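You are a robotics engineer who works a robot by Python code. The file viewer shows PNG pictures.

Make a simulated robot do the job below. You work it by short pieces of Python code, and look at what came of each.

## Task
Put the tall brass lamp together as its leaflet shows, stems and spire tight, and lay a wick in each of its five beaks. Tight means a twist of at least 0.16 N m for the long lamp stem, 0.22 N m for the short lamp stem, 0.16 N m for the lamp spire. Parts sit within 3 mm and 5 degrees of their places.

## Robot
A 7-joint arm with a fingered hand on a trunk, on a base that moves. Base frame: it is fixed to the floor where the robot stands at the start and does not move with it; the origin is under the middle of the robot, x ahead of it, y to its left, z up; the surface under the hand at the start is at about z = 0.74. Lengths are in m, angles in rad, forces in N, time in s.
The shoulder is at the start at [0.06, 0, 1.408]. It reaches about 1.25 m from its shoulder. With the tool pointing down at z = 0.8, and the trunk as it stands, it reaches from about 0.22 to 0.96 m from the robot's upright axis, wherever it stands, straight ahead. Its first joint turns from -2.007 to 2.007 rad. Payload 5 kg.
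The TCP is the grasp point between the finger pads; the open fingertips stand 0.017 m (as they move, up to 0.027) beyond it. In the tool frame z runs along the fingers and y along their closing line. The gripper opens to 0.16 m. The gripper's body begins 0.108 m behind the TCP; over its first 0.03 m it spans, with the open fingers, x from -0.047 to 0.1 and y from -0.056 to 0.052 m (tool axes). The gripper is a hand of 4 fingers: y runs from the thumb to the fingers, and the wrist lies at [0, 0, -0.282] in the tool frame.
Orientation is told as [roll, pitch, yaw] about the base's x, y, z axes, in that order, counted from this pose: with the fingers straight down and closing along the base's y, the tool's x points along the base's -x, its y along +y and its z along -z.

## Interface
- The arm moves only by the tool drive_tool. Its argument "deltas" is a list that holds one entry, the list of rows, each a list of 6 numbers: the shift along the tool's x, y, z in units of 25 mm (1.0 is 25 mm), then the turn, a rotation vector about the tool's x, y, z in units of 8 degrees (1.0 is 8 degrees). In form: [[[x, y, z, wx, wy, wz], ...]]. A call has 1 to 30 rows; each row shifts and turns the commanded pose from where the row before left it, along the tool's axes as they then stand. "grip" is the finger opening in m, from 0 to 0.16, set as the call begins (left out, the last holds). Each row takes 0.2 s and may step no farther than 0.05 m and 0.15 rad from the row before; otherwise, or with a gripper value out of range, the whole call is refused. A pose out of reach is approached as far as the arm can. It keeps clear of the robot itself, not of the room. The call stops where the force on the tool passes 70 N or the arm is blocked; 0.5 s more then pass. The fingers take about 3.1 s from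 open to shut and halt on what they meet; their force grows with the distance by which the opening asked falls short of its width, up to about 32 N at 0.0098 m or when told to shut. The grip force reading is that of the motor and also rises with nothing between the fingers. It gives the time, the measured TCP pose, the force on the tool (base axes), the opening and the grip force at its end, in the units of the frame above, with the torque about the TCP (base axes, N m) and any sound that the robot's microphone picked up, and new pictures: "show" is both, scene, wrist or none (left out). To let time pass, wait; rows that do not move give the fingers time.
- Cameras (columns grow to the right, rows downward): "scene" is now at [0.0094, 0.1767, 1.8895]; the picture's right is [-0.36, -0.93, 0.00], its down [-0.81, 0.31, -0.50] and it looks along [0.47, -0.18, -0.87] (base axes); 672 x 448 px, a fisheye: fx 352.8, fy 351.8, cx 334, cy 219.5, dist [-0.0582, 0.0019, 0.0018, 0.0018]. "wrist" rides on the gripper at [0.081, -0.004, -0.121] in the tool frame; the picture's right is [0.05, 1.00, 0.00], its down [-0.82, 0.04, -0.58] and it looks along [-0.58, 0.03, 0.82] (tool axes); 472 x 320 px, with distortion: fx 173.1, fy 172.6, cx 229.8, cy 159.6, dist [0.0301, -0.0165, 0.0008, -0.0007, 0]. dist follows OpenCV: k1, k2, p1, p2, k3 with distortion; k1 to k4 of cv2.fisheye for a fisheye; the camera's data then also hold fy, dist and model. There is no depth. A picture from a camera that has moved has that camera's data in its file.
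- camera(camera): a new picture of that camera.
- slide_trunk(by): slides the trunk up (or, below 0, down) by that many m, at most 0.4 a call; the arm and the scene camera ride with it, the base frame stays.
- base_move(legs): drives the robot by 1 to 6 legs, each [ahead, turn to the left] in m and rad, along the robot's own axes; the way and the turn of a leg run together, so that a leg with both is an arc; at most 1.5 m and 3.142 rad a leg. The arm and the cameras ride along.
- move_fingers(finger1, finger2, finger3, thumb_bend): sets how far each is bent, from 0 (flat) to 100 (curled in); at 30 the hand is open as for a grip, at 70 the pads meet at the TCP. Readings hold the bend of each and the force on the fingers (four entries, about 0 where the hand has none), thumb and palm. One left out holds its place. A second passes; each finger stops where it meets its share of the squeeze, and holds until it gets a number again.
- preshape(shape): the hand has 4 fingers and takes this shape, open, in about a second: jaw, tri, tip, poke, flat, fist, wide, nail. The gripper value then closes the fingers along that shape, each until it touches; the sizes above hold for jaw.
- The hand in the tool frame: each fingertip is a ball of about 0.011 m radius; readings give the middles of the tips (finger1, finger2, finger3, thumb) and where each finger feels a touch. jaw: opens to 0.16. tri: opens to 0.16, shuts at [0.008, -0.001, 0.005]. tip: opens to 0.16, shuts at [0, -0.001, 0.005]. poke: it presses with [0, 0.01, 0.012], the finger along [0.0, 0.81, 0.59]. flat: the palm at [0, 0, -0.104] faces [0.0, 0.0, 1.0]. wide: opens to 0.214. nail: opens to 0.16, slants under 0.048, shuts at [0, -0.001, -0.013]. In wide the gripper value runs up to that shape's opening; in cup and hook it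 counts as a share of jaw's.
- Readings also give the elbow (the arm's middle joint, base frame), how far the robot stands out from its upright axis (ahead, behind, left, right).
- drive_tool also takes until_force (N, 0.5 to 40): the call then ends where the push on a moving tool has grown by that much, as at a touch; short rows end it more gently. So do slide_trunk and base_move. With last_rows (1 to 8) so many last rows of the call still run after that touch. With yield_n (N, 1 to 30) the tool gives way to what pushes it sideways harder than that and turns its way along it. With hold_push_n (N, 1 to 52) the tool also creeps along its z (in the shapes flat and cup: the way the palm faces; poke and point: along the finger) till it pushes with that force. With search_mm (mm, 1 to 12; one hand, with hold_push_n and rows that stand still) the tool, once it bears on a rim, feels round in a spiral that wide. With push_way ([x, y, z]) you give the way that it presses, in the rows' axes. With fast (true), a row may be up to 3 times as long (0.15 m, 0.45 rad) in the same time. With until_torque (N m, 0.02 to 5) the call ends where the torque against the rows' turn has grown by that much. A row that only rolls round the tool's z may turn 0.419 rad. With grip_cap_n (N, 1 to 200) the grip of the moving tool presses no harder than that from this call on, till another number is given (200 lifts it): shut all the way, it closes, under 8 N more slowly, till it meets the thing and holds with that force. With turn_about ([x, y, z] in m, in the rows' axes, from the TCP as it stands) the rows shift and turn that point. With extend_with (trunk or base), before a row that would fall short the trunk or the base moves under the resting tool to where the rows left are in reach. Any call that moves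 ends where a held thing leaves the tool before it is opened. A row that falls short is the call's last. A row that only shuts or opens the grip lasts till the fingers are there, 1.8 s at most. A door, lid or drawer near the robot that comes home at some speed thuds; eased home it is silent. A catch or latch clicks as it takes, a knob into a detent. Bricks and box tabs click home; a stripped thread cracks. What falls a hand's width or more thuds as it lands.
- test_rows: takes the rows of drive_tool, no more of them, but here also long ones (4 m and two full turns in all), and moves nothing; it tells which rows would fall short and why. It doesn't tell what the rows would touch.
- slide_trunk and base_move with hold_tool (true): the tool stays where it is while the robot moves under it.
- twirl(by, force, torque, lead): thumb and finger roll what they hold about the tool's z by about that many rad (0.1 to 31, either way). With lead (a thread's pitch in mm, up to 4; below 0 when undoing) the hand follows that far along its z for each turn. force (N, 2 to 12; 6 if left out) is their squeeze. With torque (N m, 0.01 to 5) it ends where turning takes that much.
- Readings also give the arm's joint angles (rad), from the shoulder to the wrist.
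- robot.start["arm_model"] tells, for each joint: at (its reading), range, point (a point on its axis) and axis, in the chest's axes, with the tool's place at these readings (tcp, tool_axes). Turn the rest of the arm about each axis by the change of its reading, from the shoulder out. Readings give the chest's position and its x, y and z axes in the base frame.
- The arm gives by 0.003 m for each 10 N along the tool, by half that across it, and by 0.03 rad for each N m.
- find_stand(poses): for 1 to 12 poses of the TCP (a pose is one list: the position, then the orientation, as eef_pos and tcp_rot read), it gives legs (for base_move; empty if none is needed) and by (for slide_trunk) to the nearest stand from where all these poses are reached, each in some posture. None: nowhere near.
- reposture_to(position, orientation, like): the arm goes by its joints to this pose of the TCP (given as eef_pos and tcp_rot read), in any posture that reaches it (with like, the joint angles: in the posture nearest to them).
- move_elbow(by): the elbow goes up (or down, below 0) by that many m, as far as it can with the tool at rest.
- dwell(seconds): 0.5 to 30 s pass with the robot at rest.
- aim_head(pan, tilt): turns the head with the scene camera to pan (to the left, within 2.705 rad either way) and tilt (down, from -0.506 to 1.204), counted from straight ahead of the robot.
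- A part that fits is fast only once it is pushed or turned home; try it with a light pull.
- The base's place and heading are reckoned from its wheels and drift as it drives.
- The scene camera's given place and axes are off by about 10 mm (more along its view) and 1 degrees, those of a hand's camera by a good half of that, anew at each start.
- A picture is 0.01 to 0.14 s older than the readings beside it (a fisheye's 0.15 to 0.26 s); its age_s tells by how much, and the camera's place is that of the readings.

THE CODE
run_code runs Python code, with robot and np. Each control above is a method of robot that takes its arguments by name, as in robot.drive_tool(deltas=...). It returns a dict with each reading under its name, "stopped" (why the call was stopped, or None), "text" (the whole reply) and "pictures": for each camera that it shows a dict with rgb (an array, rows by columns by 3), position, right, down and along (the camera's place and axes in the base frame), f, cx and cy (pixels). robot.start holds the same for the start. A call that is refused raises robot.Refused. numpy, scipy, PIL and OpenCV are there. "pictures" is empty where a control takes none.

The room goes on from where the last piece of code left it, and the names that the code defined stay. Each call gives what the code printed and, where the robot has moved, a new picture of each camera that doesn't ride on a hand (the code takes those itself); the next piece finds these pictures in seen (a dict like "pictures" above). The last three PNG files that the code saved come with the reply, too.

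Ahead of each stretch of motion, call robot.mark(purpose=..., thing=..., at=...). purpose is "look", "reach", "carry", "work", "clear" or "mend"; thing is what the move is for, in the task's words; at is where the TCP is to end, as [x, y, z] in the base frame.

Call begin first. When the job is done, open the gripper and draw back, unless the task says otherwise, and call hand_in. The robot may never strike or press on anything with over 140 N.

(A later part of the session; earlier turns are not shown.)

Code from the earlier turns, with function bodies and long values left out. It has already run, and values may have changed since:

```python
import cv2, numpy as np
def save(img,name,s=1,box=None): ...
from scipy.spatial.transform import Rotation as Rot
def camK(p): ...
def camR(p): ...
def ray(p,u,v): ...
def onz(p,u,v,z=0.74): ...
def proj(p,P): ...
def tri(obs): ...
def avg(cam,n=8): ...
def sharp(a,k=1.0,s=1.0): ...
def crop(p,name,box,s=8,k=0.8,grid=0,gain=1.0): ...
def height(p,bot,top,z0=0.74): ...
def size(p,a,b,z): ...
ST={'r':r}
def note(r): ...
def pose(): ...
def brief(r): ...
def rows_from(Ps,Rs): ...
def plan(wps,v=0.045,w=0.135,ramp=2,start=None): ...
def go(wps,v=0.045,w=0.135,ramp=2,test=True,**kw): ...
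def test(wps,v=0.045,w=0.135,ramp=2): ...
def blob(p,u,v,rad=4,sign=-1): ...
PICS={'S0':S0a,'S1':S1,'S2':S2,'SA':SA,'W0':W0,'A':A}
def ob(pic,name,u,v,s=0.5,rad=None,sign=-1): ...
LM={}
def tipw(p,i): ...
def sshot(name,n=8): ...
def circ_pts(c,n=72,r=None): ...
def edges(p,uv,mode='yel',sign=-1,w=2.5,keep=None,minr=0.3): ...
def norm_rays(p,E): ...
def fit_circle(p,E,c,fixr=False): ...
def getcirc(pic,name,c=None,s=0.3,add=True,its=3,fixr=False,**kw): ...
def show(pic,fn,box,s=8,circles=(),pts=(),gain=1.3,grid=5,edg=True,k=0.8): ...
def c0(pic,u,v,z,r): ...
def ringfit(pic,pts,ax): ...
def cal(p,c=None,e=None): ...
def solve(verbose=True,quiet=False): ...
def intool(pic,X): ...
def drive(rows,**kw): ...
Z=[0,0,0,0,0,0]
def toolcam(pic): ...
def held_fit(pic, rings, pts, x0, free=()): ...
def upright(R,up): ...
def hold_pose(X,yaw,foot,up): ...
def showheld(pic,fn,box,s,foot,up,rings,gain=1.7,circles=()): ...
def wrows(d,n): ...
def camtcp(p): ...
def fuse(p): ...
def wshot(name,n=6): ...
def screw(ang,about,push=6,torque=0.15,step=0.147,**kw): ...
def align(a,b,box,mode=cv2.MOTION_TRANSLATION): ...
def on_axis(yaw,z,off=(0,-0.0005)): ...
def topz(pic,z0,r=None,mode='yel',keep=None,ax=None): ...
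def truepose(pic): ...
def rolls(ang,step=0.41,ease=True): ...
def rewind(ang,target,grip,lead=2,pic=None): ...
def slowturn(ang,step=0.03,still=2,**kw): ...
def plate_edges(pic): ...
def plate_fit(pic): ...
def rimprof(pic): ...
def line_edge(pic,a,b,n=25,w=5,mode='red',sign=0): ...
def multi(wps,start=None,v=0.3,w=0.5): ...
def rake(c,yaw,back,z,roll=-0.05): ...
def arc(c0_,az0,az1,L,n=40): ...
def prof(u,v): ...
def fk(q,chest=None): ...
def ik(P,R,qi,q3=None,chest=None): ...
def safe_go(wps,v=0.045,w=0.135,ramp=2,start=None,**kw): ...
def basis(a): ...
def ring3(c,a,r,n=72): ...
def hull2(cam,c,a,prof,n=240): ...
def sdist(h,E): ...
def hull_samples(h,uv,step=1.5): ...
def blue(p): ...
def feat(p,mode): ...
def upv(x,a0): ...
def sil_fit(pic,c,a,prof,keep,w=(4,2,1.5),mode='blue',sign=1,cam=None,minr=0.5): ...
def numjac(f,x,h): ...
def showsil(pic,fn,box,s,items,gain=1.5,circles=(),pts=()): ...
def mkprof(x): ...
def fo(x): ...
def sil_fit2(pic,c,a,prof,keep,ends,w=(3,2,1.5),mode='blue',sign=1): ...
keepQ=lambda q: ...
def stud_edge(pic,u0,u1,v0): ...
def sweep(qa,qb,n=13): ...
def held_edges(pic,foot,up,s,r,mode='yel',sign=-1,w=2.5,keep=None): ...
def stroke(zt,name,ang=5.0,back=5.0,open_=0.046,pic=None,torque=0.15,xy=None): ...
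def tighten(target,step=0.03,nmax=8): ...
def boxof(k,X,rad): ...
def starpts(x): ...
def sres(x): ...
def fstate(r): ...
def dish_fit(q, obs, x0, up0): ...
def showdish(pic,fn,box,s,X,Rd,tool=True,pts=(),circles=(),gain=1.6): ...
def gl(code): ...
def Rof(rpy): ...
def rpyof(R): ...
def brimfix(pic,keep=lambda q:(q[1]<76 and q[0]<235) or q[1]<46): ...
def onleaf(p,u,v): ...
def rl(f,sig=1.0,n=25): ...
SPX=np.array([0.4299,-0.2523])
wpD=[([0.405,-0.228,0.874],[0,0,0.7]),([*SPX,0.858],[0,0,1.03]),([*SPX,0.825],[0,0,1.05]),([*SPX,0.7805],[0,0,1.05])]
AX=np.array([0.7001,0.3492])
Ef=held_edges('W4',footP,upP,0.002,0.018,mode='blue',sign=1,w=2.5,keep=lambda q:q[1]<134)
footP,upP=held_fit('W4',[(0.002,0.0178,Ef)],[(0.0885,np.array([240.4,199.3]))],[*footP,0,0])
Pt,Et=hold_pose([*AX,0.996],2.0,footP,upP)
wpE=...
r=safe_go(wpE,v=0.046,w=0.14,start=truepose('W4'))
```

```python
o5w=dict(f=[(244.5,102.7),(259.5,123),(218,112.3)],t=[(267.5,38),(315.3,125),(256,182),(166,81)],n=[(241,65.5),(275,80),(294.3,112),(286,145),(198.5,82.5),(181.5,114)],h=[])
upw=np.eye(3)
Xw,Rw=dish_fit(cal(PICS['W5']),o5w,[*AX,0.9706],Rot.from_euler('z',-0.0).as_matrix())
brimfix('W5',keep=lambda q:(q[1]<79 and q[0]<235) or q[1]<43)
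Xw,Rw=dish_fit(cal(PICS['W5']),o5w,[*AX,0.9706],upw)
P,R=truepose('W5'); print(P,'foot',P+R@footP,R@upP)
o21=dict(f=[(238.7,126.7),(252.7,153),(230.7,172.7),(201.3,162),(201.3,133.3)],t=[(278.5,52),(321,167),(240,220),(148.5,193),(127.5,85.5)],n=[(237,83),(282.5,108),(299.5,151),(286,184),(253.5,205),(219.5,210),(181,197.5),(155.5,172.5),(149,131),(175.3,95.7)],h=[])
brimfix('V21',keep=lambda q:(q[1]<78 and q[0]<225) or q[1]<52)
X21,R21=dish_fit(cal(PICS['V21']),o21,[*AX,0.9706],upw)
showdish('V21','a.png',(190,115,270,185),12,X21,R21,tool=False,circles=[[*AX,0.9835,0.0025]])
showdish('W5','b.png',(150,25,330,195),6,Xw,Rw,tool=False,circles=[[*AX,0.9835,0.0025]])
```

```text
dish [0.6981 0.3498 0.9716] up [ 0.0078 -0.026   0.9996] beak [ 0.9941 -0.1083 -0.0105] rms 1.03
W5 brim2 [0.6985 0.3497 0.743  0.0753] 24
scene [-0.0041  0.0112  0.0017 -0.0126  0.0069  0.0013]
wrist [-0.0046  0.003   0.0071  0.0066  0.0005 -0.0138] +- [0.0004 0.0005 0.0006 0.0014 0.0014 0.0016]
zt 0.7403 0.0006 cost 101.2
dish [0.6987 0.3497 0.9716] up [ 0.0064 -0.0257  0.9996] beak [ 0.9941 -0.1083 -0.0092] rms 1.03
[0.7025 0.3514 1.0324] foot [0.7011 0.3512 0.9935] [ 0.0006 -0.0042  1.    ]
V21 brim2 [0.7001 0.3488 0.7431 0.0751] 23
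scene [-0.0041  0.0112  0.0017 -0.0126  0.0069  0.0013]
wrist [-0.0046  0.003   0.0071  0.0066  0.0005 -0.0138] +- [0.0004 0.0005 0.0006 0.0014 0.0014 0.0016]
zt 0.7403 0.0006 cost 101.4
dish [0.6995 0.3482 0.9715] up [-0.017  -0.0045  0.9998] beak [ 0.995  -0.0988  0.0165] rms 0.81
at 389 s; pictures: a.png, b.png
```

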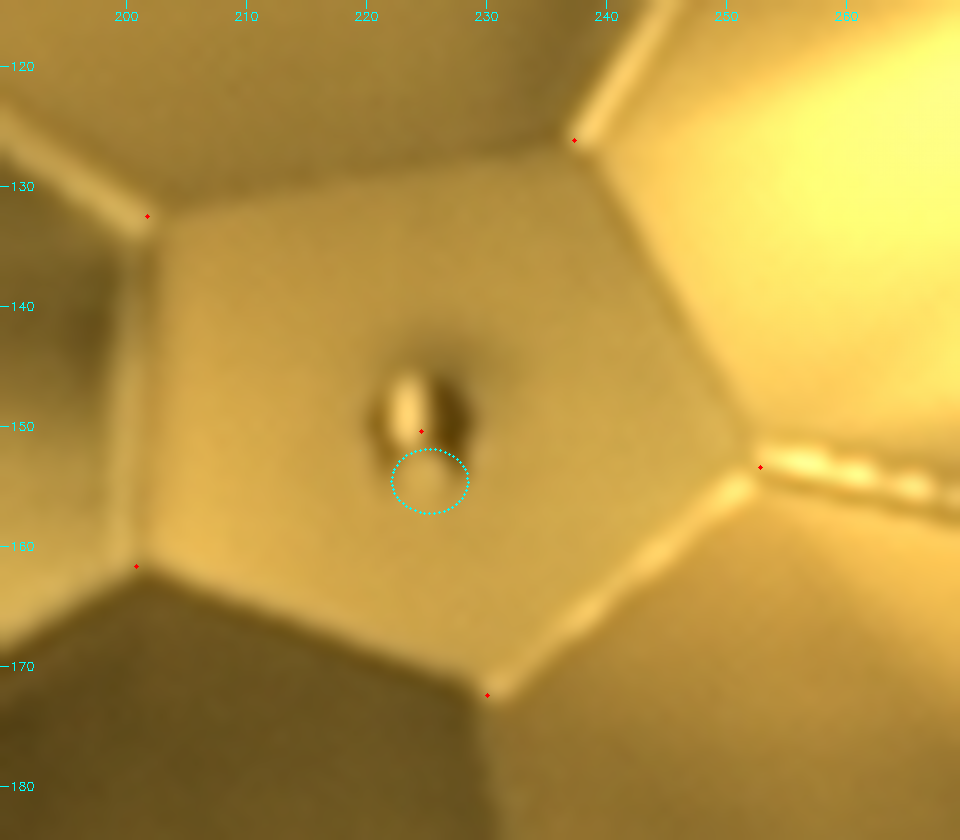

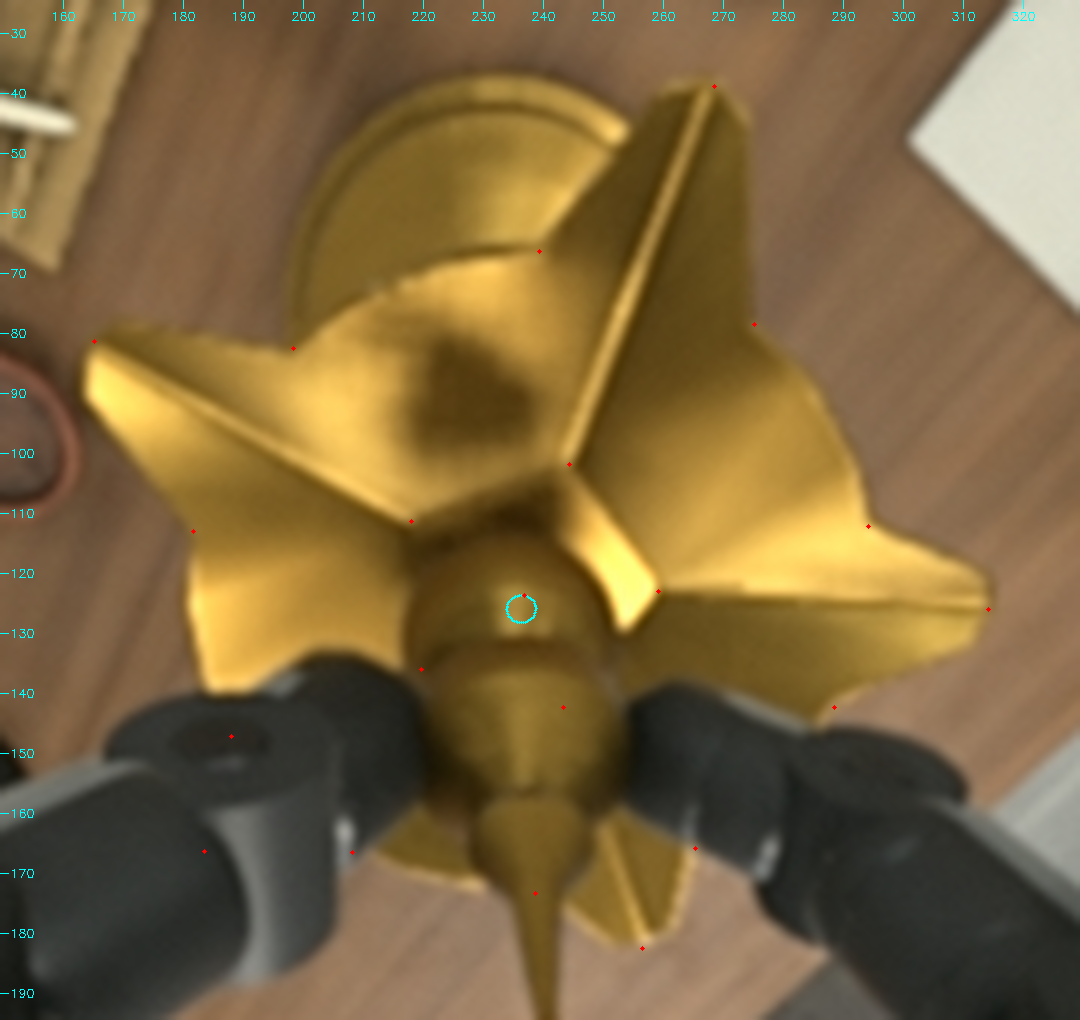

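```python
d=np.array([-0.0021,-0.0015,0])
r=drive(wrows(d*.7+[0,0,-0.003],1)+wrows(d*.3+[0,0,-0.003],1)+[Z]+wrows([0,0,-0.0135],9),until_force=2.5)
wshot('W6',8); P,R=truepose('W6'); print('foot',P+R@footP)
showheld('W6','a.png',(130,20,350,220),5,footP,upP,[(0.002,0.0178),(0.0885,0.001)],gain=1.6,circles=[[*AX,0.9835,0.0025],LM['brim2']])
```

```text
t 391.5 stop stopped in row 11: the force on the tool changed by as much as was asked; the commanded pose now lies on the row's line, as far along as the tool got pos [0.6993, 0.3486, 1.0196] rot [0.018, 0.009, 2.005] F [0.5, 0.9, -1.0] T [0.03, -0.06, 0.03] w 0.0264 ff 32.3 q [0.185, 0.944, 1.183, 1.527, -0.89, 1.306, -2.463]
   | touch: [-, [-0.0001, 0.0158, 0.0057], -, [0.0012, -0.0133, 0.0046]]
   | joints allow a turn about the tool's z of: [6.283, -0.698]
   | stopped in row 11: the force on the tool changed by as much as was asked; the commanded pose now lies on the row's line, as far along as the tool got
foot [0.6979 0.3486 0.9807]
at 392 s; pictures: scene, a.png
```

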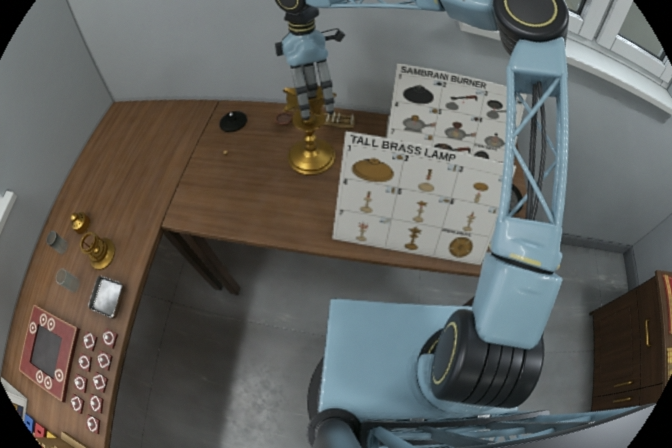

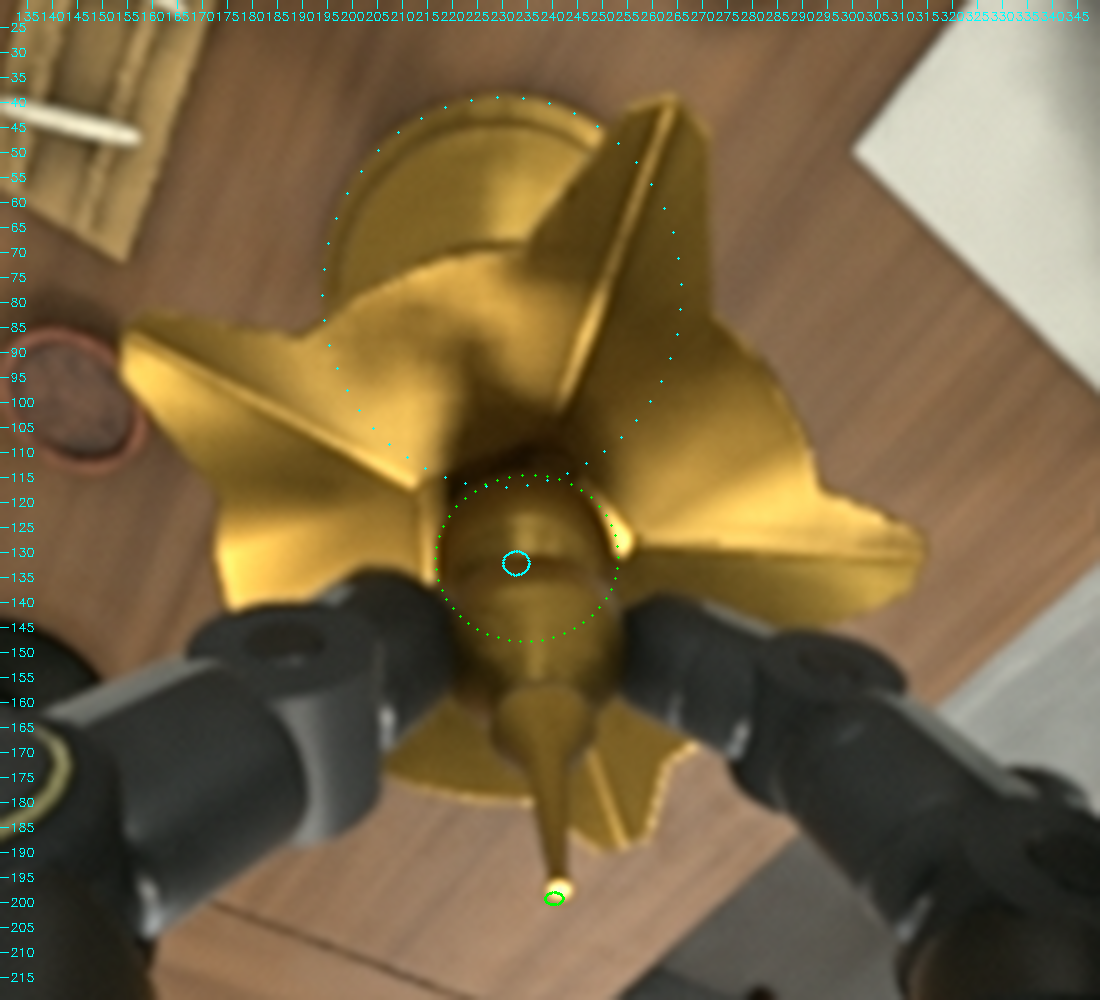

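```python
robot.mark(purpose='work',thing='lamp spire',at=[*map(float,AX),1.018])
r=drive(wrows([0.0006,0.0004,0],1))
r=screw(4.4,footP,push=2.5,torque=0.12)
wshot('W7',6); P,R=truepose('W7'); print('foot',P+R@footP)
if not r['stopped']:
    r=screw(1.2,footP,push=2,torque=0.12)
    wshot('W8',6); P,R=truepose('W8'); print('foot',P+R@footP)
    showheld('W8','a.png',(130,20,350,220),5,footP,upP,[(0.002,0.0178),(0.0885,0.001)],gain=1.6,circles=[[*AX,0.9835,0.0025],LM['brim2']])
```

```text
t 392.0 stop None pos [0.6995, 0.3488, 1.0198] rot [0.018, 0.009, 2.005] F [-0.2, 0.6, -2.0] T [0.01, 0.01, 0.04] w 0.0261 ff 32.1 q [0.185, 0.944, 1.183, 1.525, -0.888, 1.307, -2.464]
   | touch: [-, [0.0004, 0.0163, 0.0061], -, [0.0004, -0.0142, 0.004]]
   | joints allow a turn about the tool's z of: [6.283, -0.698]
t 398.4 stop None pos [0.6981, 0.3482, 1.0175] rot [0.011, 0.016, -2.404] F [5.1, -0.9, -0.5] T [-0.01, -0.04, 0.02] w 0.0254 ff 31.7 q [-0.403, 0.592, 0.145, 1.564, -0.108, 0.974, 1.415]
   | touch: [-, [0.0017, 0.0161, 0.0067], -, [0.0013, -0.0144, 0.0034]]
   | joints allow a turn about the tool's z of: [2.443, -5.061]
foot [0.6982 0.3481 0.9782]
t 400.6 stop None pos [0.7, 0.3506, 1.0164] rot [0.013, 0.018, 2.683] F [3.1, -0.1, -0.3] T [0.01, -0.01, 0.01] w 0.0254 ff 32.4 q [-0.614, 0.604, -0.152, 1.545, 0.077, 1.0, 2.477]
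   | touch: [-, [0.0009, 0.0147, 0.006], -, [0.001, -0.014, 0.0031]]
   | joints allow a turn about the tool's z of: [1.222, -6.283]
foot [0.6991 0.3495 0.9779]
at 401 s; pictures: scene, a.png
```

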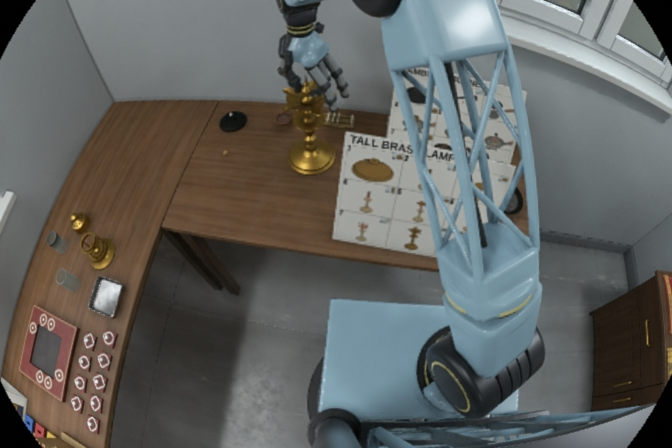

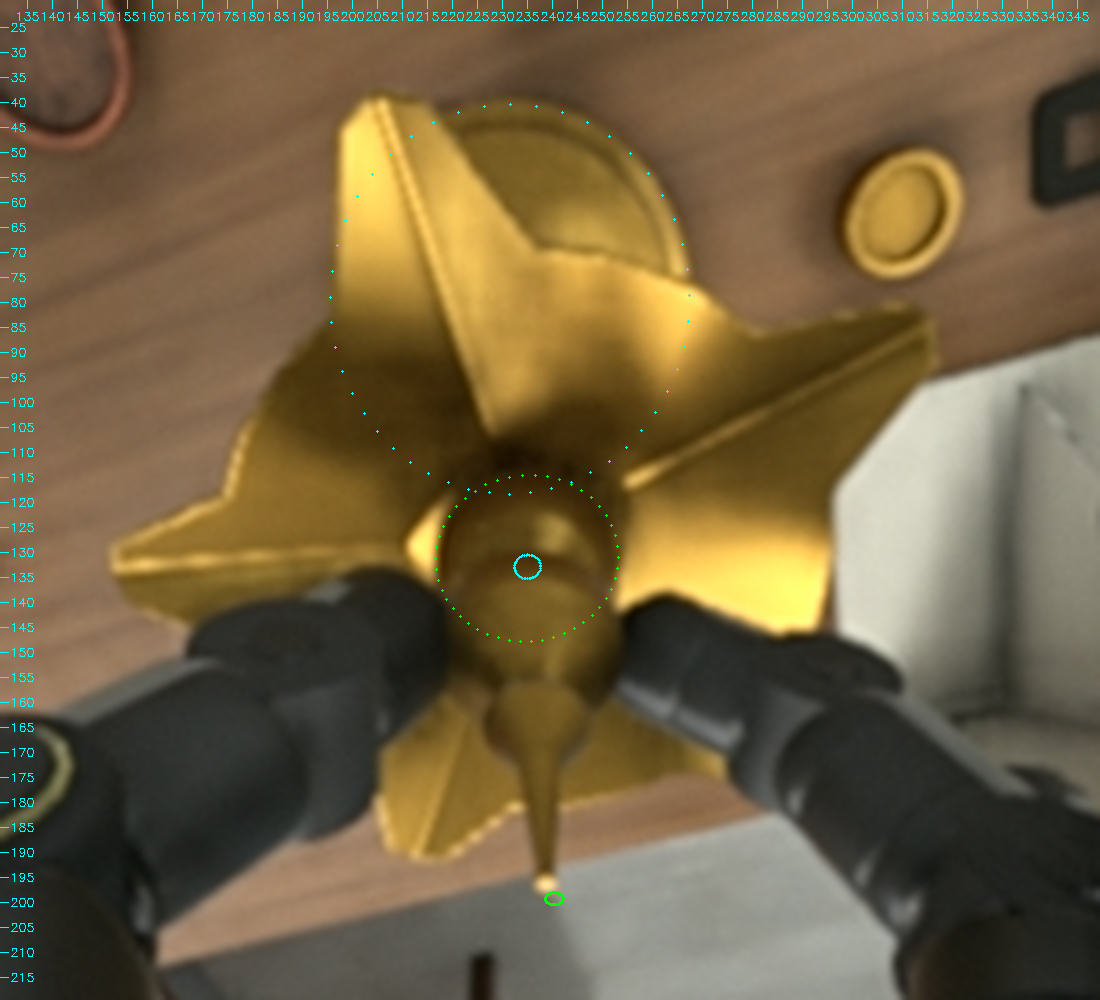

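```python
def stroke(zt,name,ang=5.0,back=5.0,open_=0.041,pic=None,torque=0.11,xy=None,cap=16):
    xy=AX if xy is None else xy
    r=rewind(back,[*xy,zt],open_,pic=pic)
    r=drive([Z]*3,grip=0.0,grip_cap_n=cap)
    r=drive(rolls(ang),until_torque=torque)
    wshot(name); return r
def tipz(pic):
    u,v=blob(PICS[pic],*proj(toolcam(pic),[0,0,-0.049])[0],5,1); p=cal(PICS[pic]); d=ray(p,u,v); o=p['position']; t=((AX-o[:2])@d[:2])/(d[:2]@d[:2]); return (o+t*d).round(4)
r=stroke(1.0175,'X1',back=5.15,pic='W8',xy=[0.6998,0.3492]); print(truepose('X1')[0],tipz('W6'),tipz('W8'),tipz('X1'))
if not r['stopped']:
    r=stroke(1.0165,'X2',pic='X1',xy=[0.6998,0.3492]); print(truepose('X2')[0],tipz('X2'))
    show('X2','a.png',(130,20,350,220),5,gain=1.6,grid=10)
```

```text
t 405.8 stop None pos [0.6969, 0.3475, 1.0176] rot [0.004, 0.0, 1.557] F [0.0, 0.0, -0.3] T [-0.01, 0.01, 0.0] w 0.0423 ff 0.0 q [0.131, 0.838, 1.018, 1.546, -0.747, 1.189, -2.1]
   | joints allow a turn about the tool's z of: [6.283, -1.047]
t 408.1 stop None pos [0.6983, 0.3488, 1.0165] rot [0.003, 0.002, 1.553] F [-0.2, 0.8, 0.2] T [0.01, 0.0, -0.03] w 0.0252 ff 15.7 q [0.129, 0.838, 1.016, 1.546, -0.747, 1.189, -2.096]
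   | mean force: [0.08, -0.18, 0.09]
   | touch: [-, [-0.0008, 0.0129, 0.0055], -, [0.0003, -0.0168, 0.0037]]
   | joints allow a turn about the tool's z of: [6.283, -1.047]
t 411.6 stop None pos [0.7001, 0.3474, 1.0151] rot [0.003, -0.002, 2.828] F [2.2, -1.6, -0.4] T [-0.06, -0.04, 0.03] w 0.0248 ff 15.8 q [-0.579, 0.606, -0.117, 1.543, 0.079, 1.002, 2.327]
   | touch: [-, [0.0002, 0.0141, 0.006], -, [-0.0003, -0.0156, 0.0042]]
   | joints allow a turn about the tool's z of: [1.396, -6.109]
[0.7004 0.3485 1.0159] [0.6977 0.3476 1.0691] [0.6998 0.3483 1.0665] [0.7001 0.349  1.0684]
t 416.6 stop None pos [0.6972, 0.3501, 1.0177] rot [-0.002, 0.003, 1.56] F [-0.2, 0.6, 0.4] T [-0.04, -0.02, -0.04] w 0.0406 ff 0.0 q [0.127, 0.84, 1.019, 1.548, -0.756, 1.19, -2.093]
   | joints allow a turn about the tool's z of: [6.283, -1.047]
t 418.5 stop None pos [0.6975, 0.3498, 1.0172] rot [-0.001, 0.004, 1.551] F [1.6, 0.2, -0.7] T [0.0, 0.0, 0.01] w 0.0253 ff 15.3 q [0.127, 0.84, 1.018, 1.546, -0.754, 1.19, -2.087]
   | mean force: [0.67, -0.08, 0.13]
   | touch: [-, [0.0, 0.0132, 0.0054], -, [-0.0001, -0.0157, 0.0038]]
   | joints allow a turn about the tool's z of: [6.283, -1.047]
t 422.1 stop None pos [0.7001, 0.3474, 1.017] rot [0.0, 0.0, 2.829] F [4.1, -1.7, -0.2] T [-0.04, -0.02, 0.03] w 0.0238 ff 15.8 q [-0.581, 0.602, -0.119, 1.546, 0.079, 0.997, 2.323]
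   | touch: [-, [-0.0002, 0.0144, 0.0067], -, [-0.0002, -0.0151, 0.0038]]
   | joints allow a turn about the tool's z of: [1.396, -6.109]
[0.6994 0.3487 1.0168] [0.7001 0.3491 1.066 ]
at 422 s; pictures: scene, a.png
```

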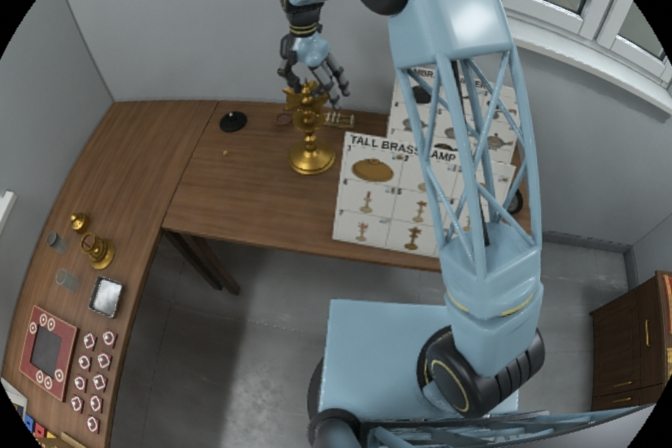

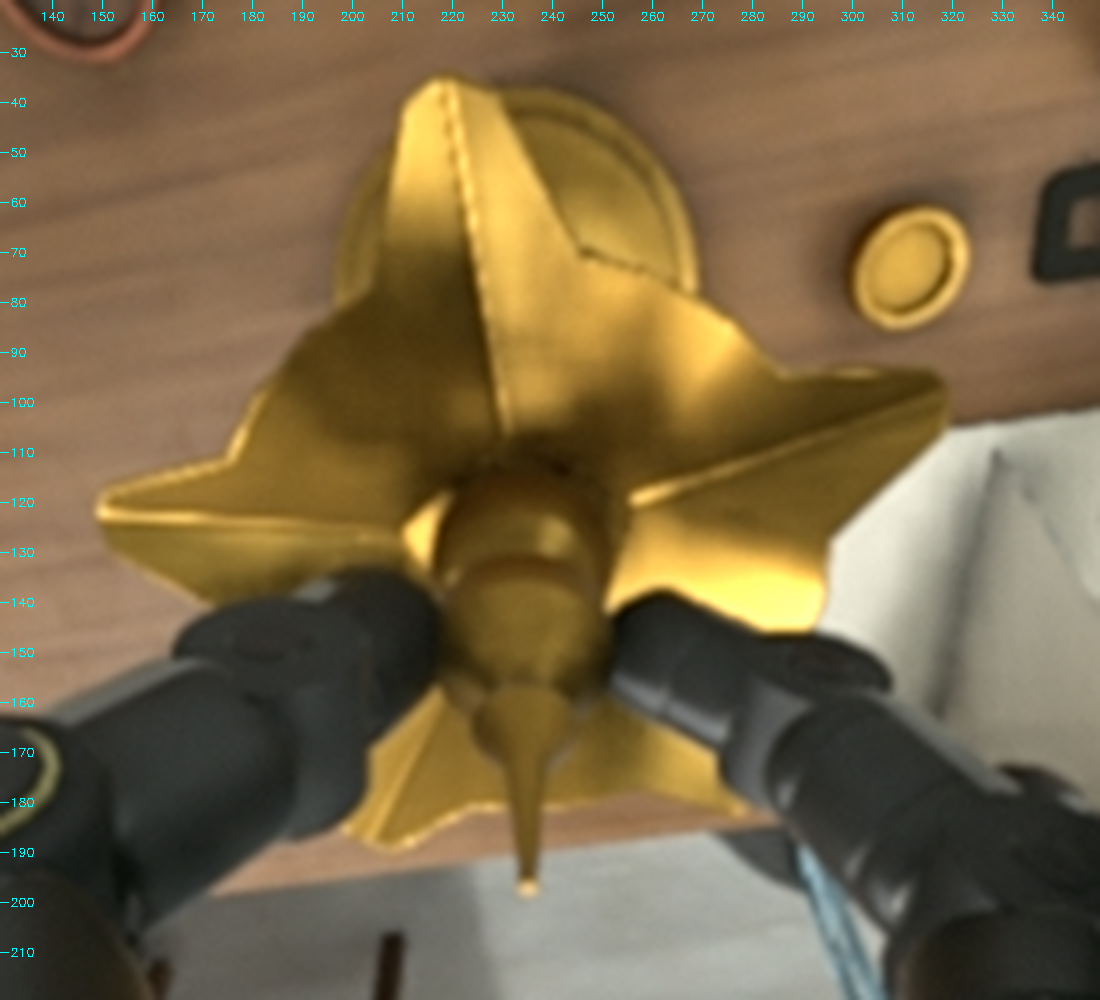

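```python
for k,zt in((3,1.0158),(4,1.0153),(5,1.015)):
    r=stroke(zt,'X%d'%k,pic='X%d'%(k-1),xy=[0.7006,0.3490]); print(truepose('X%d'%k)[0],tipz('X%d'%k))
    if r['stopped']: break
show('X%d'%k,'a.png',(130,20,350,220),5,gain=1.6,grid=10)
```

```text
t 427.6 stop None pos [0.6998, 0.3494, 1.0159] rot [0.002, 0.0, 1.553] F [0.3, -0.7, -0.4] T [-0.05, -0.02, 0.01] w 0.0404 ff 0.2 q [0.119, 0.833, 0.998, 1.543, -0.737, 1.18, -2.103]
   | joints allow a turn about the tool's z of: [6.283, -1.047]
t 429.5 stop None pos [0.6994, 0.35, 1.0155] rot [0.002, 0.0, 1.553] F [-1.1, -0.3, -0.1] T [-0.01, 0.01, 0.01] w 0.0249 ff 16.2 q [0.119, 0.833, 0.997, 1.545, -0.737, 1.178, -2.103]
   | mean force: [-0.54, 0.06, 0.27]
   | touch: [-, [-0.0005, 0.0139, 0.0059], -, [0.0003, -0.0162, 0.004]]
   | joints allow a turn about the tool's z of: [6.283, -1.047]
t 433.0 stop None pos [0.6988, 0.3479, 1.0161] rot [0.007, 0.0, 2.831] F [-1.1, -4.1, 0.2] T [-0.06, 0.04, 0.02] w 0.0244 ff 15.9 q [-0.581, 0.607, -0.119, 1.543, 0.077, 1.0, 2.325]
   | touch: [-, [0.0003, 0.0137, 0.0073], -, [-0.0002, -0.0152, 0.0044]]
   | joints allow a turn about the tool's z of: [1.396, -6.109]
[0.6991 0.3488 1.0162] [0.7001 0.3491 1.066 ]
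t 438.9 stop None pos [0.7015, 0.3486, 1.0151] rot [-0.001, -0.004, 1.554] F [0.2, 0.3, 0.1] T [-0.02, -0.01, 0.01] w 0.0423 ff 0.0 q [0.124, 0.84, 1.005, 1.543, -0.744, 1.178, -2.101]
   | joints allow a turn about the tool's z of: [6.283, -1.047]
t 441.0 stop None pos [0.701, 0.3489, 1.016] rot [0.0, -0.004, 1.551] F [-2.9, -0.9, 0.1] T [0.01, 0.02, -0.01] w 0.0252 ff 15.4 q [0.124, 0.84, 1.005, 1.543, -0.742, 1.178, -2.1]
   | mean force: [-1.14, -0.12, 0.12]
   | touch: [-, [-0.0008, 0.0142, 0.006], -, [0.0015, -0.014, 0.0036]]
   | joints allow a turn about the tool's z of: [6.283, -1.047]
t 444.4 stop None pos [0.6999, 0.3472, 1.0146] rot [-0.002, -0.004, 2.831] F [-2.8, -1.2, 0.5] T [-0.08, 0.04, 0.01] w 0.0247 ff 15.9 q [-0.585, 0.606, -0.127, 1.546, 0.093, 0.993, 2.309]
   | touch: [-, [0.0005, 0.0147, 0.0062], -, [0.0004, -0.0151, 0.0042]]
   | joints allow a turn about the tool's z of: [1.396, -6.109]
[0.7    0.3484 1.0148] [0.6999 0.3485 1.0639]
t 449.5 stop None pos [0.7015, 0.3502, 1.0156] rot [-0.002, -0.005, 1.554] F [-0.7, 0.1, 0.0] T [0.03, 0.02, -0.03] w 0.0409 ff 0.0 q [0.126, 0.838, 1.009, 1.543, -0.745, 1.176, -2.1]
   | joints allow a turn about the tool's z of: [6.283, -1.047]
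t 451.4 stop None pos [0.7012, 0.3507, 1.014] rot [0.0, -0.005, 1.552] F [-0.4, 0.0, 1.1] T [-0.01, 0.03, -0.04] w 0.0258 ff 16.2 q [0.122, 0.84, 1.007, 1.541, -0.744, 1.178, -2.096]
   | mean force: [-0.38, 0.06, 0.19]
   | touch: [-, [0.0006, 0.0161, 0.0061], -, [0.001, -0.014, 0.0036]]
   | joints allow a turn about the tool's z of: [6.283, -1.047]
t 454.3 stop stopped in row 12: the held thing left the tool; the commanded pose is now the measured one pos [0.6998, 0.3432, 1.0191] rot [0.0, 0.005, -2.125] F [-5.0, -8.0, 1.1] T [0.06, 0.04, 0.11] w 0.0085 ff 16.2 q [-0.377, 0.602, 0.168, 1.552, -0.112, 0.995, 1.131]
   | touch: [-, -, -, [0.005, -0.0048, 0.0025]]
   | joints allow a turn about the tool's z of: [2.618, -4.712]
   | stopped in row 12: the held thing left the tool; the commanded pose is now the measured one
[0.6994 0.3439 1.0194] [0.7018 0.3484 1.0797]
at 455 s; pictures: scene, a.png
```

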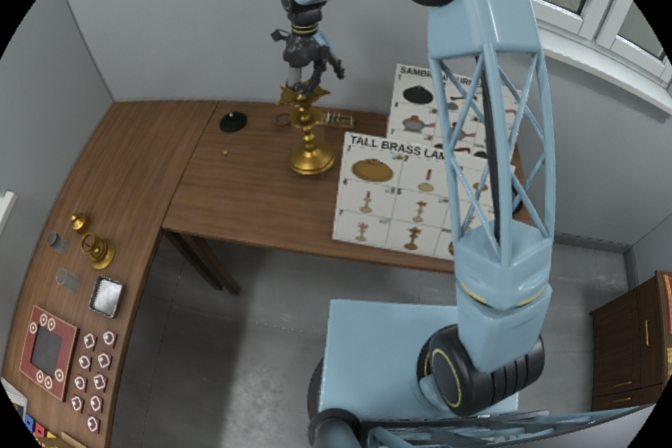

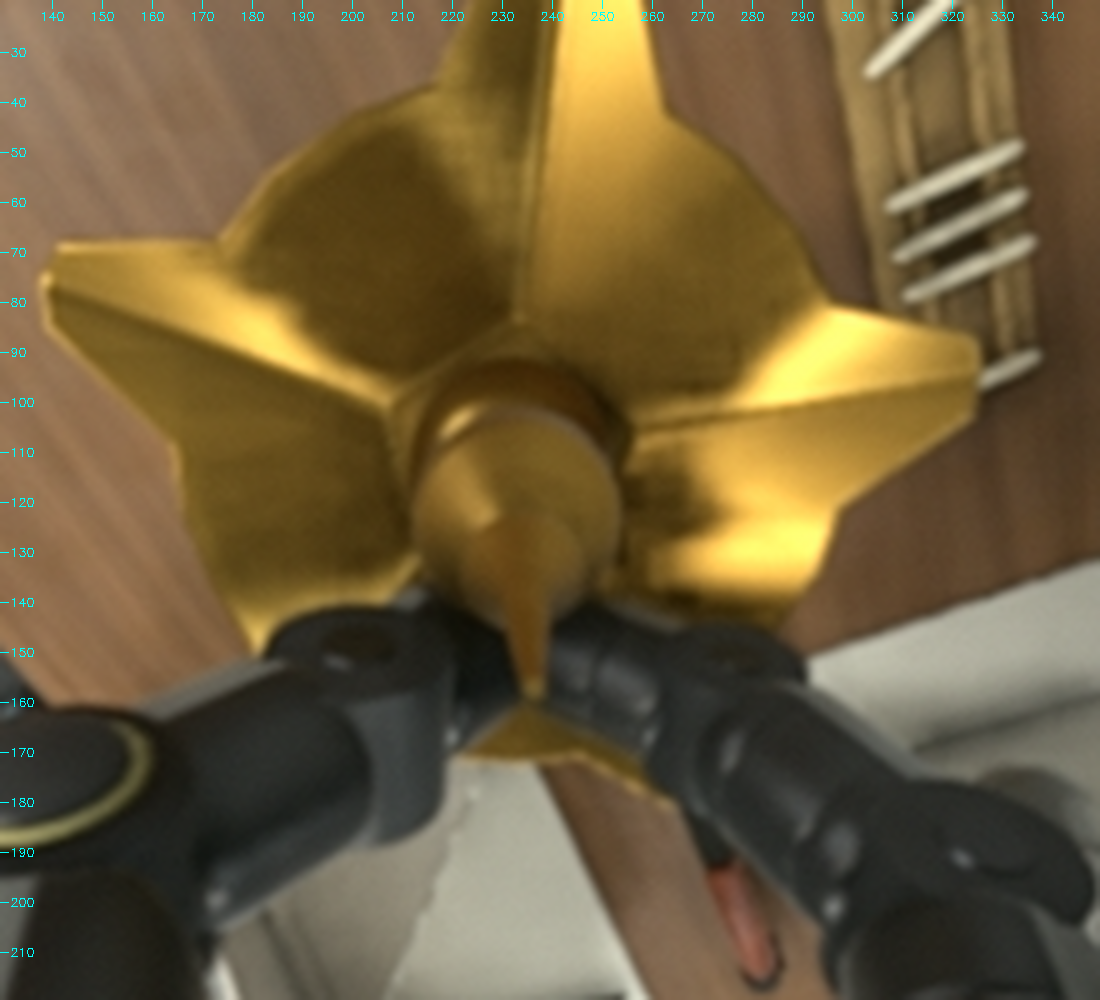

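```python
wshot('X5',8); sshot('SX5',8)
P,R=truepose('X5'); print(P,R,ST['r']['fingertips'],ST['r']['finger forces'])
show('X5','a.png',(60,0,420,260),s=4,gain=1.6,grid=20,circles=[LM['brim2'],[*AX,0.9903,0.0555]],pts=[[*AX,1.0636]],edg=False)
show('SX5','b.png',(265,50,350,185),s=8,gain=1.3,circles=[LM['brim2'],[*AX,0.909,0.0466],[*AX,0.9903,0.0555]],pts=[[*AX,1.0636]],edg=False)
show('SV7','c.png',(265,50,350,185),s=8,gain=1.3,circles=[LM['brim2'],[*AX,0.909,0.0466]],edg=False)
```

```text
[0.6994 0.3439 1.0194] [[ 0.5244  0.8514  0.0024]
 [ 0.8514 -0.5244  0.0034]
 [ 0.0041  0.0002 -1.    ]] [[0.0302, 0.0934, 0.0038], [0.0004, 0.0076, 0.0026], [-0.0305, 0.0951, 0.0042], [-0.0001, -0.0113, 0.0014]] [0.0, 0.0, 0.0, 0.0, 18.2, 0.0]
at 455 s; pictures: a.png, b.png, c.png
```

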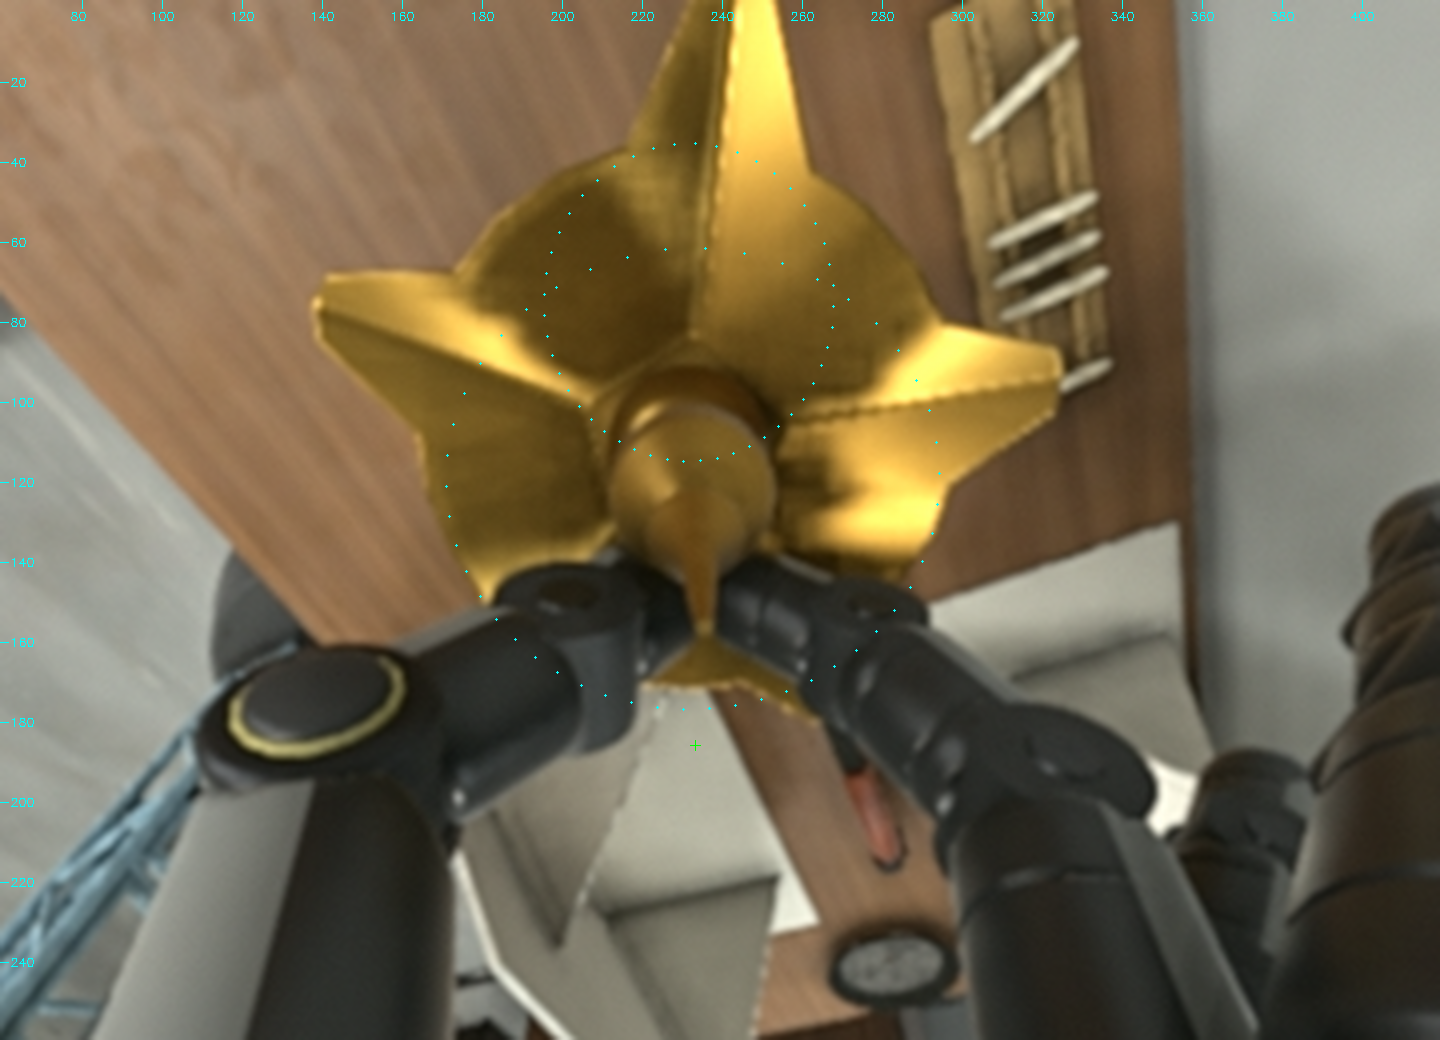

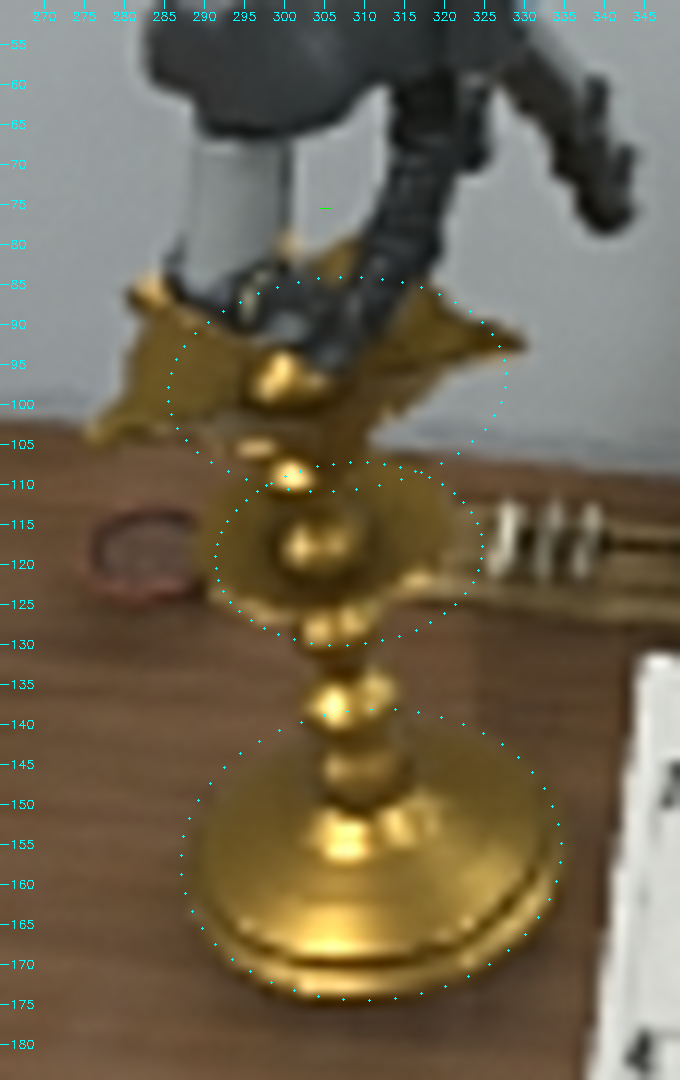

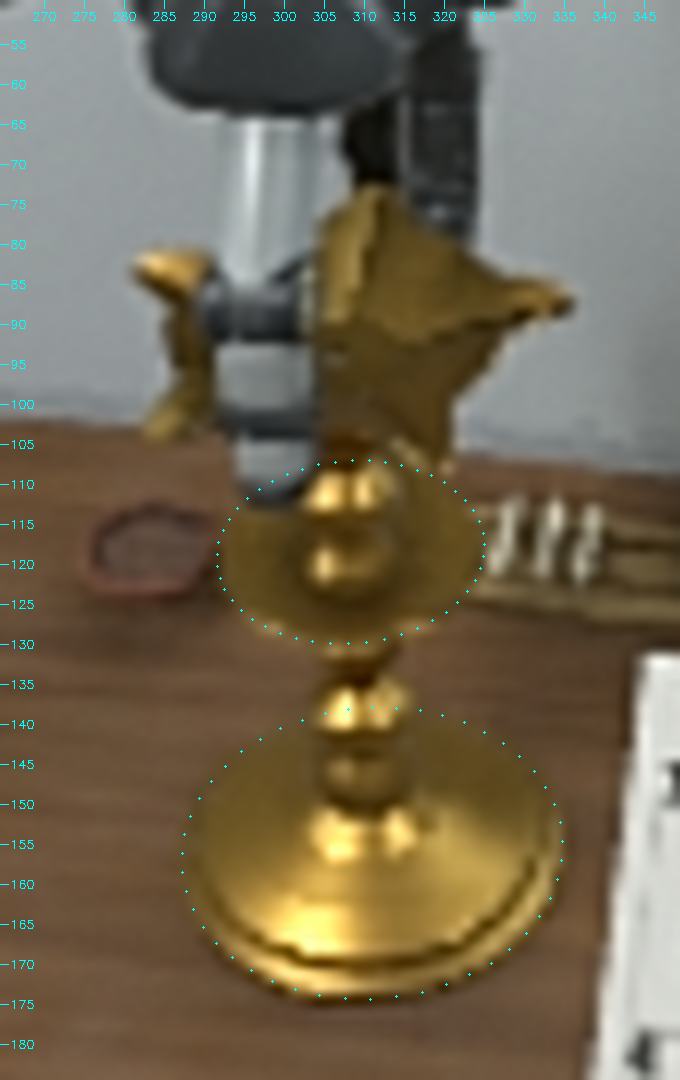

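```python
robot.mark(purpose='mend',thing='lamp spire',at=[0.686,0.322,1.02])
r=drive([[-x/25,0,0,0,0,0] for x in(2,3,4,4,4,4,3,2)]+[Z]*2); fstate(r)
wshot('X6',8); sshot('SX6',8)
show('X6','a.png',(60,0,420,260),s=4,gain=1.6,grid=20,circles=[LM['brim2'],[*AX,0.9903,0.0555]],pts=[[*AX,1.0636]],edg=False)
show('SX6','b.png',(265,50,350,185),s=8,gain=1.3,circles=[LM['brim2'],[*AX,0.909,0.0466],[*AX,0.9903,0.0555]],pts=[[*AX,1.0636]],edg=False)
```

```text
t 457.4 stop None pos [0.684, 0.324, 1.0155] rot [0.002, 0.001, -2.119] F [-8.1, -4.7, -4.2] T [-0.03, 0.02, 0.08] w 0.0 ff 15.8 q [-0.36, 0.565, 0.168, 1.623, -0.108, 0.963, 1.11]
   | mean force: [-8.01, -4.33, -4.06]
   | joints allow a turn about the tool's z of: [2.793, -4.712]
457.4 [[0.0297, 0.0952, 0.0036], [-0.0003, 0.0067, 0.0057], [-0.0301, 0.1009, 0.0031], [-0.0005, -0.0116, 0.0047]] [27.0, 71.0, 22.0, 70.0] [0.1, 0.1, 0.1, 0.0, 0.1, 0.0] F [-8.1, -4.7, -4.2] ['mean force: [-8.01, -4.33, -4.06]']
at 457 s; pictures: scene, a.png, b.png
```

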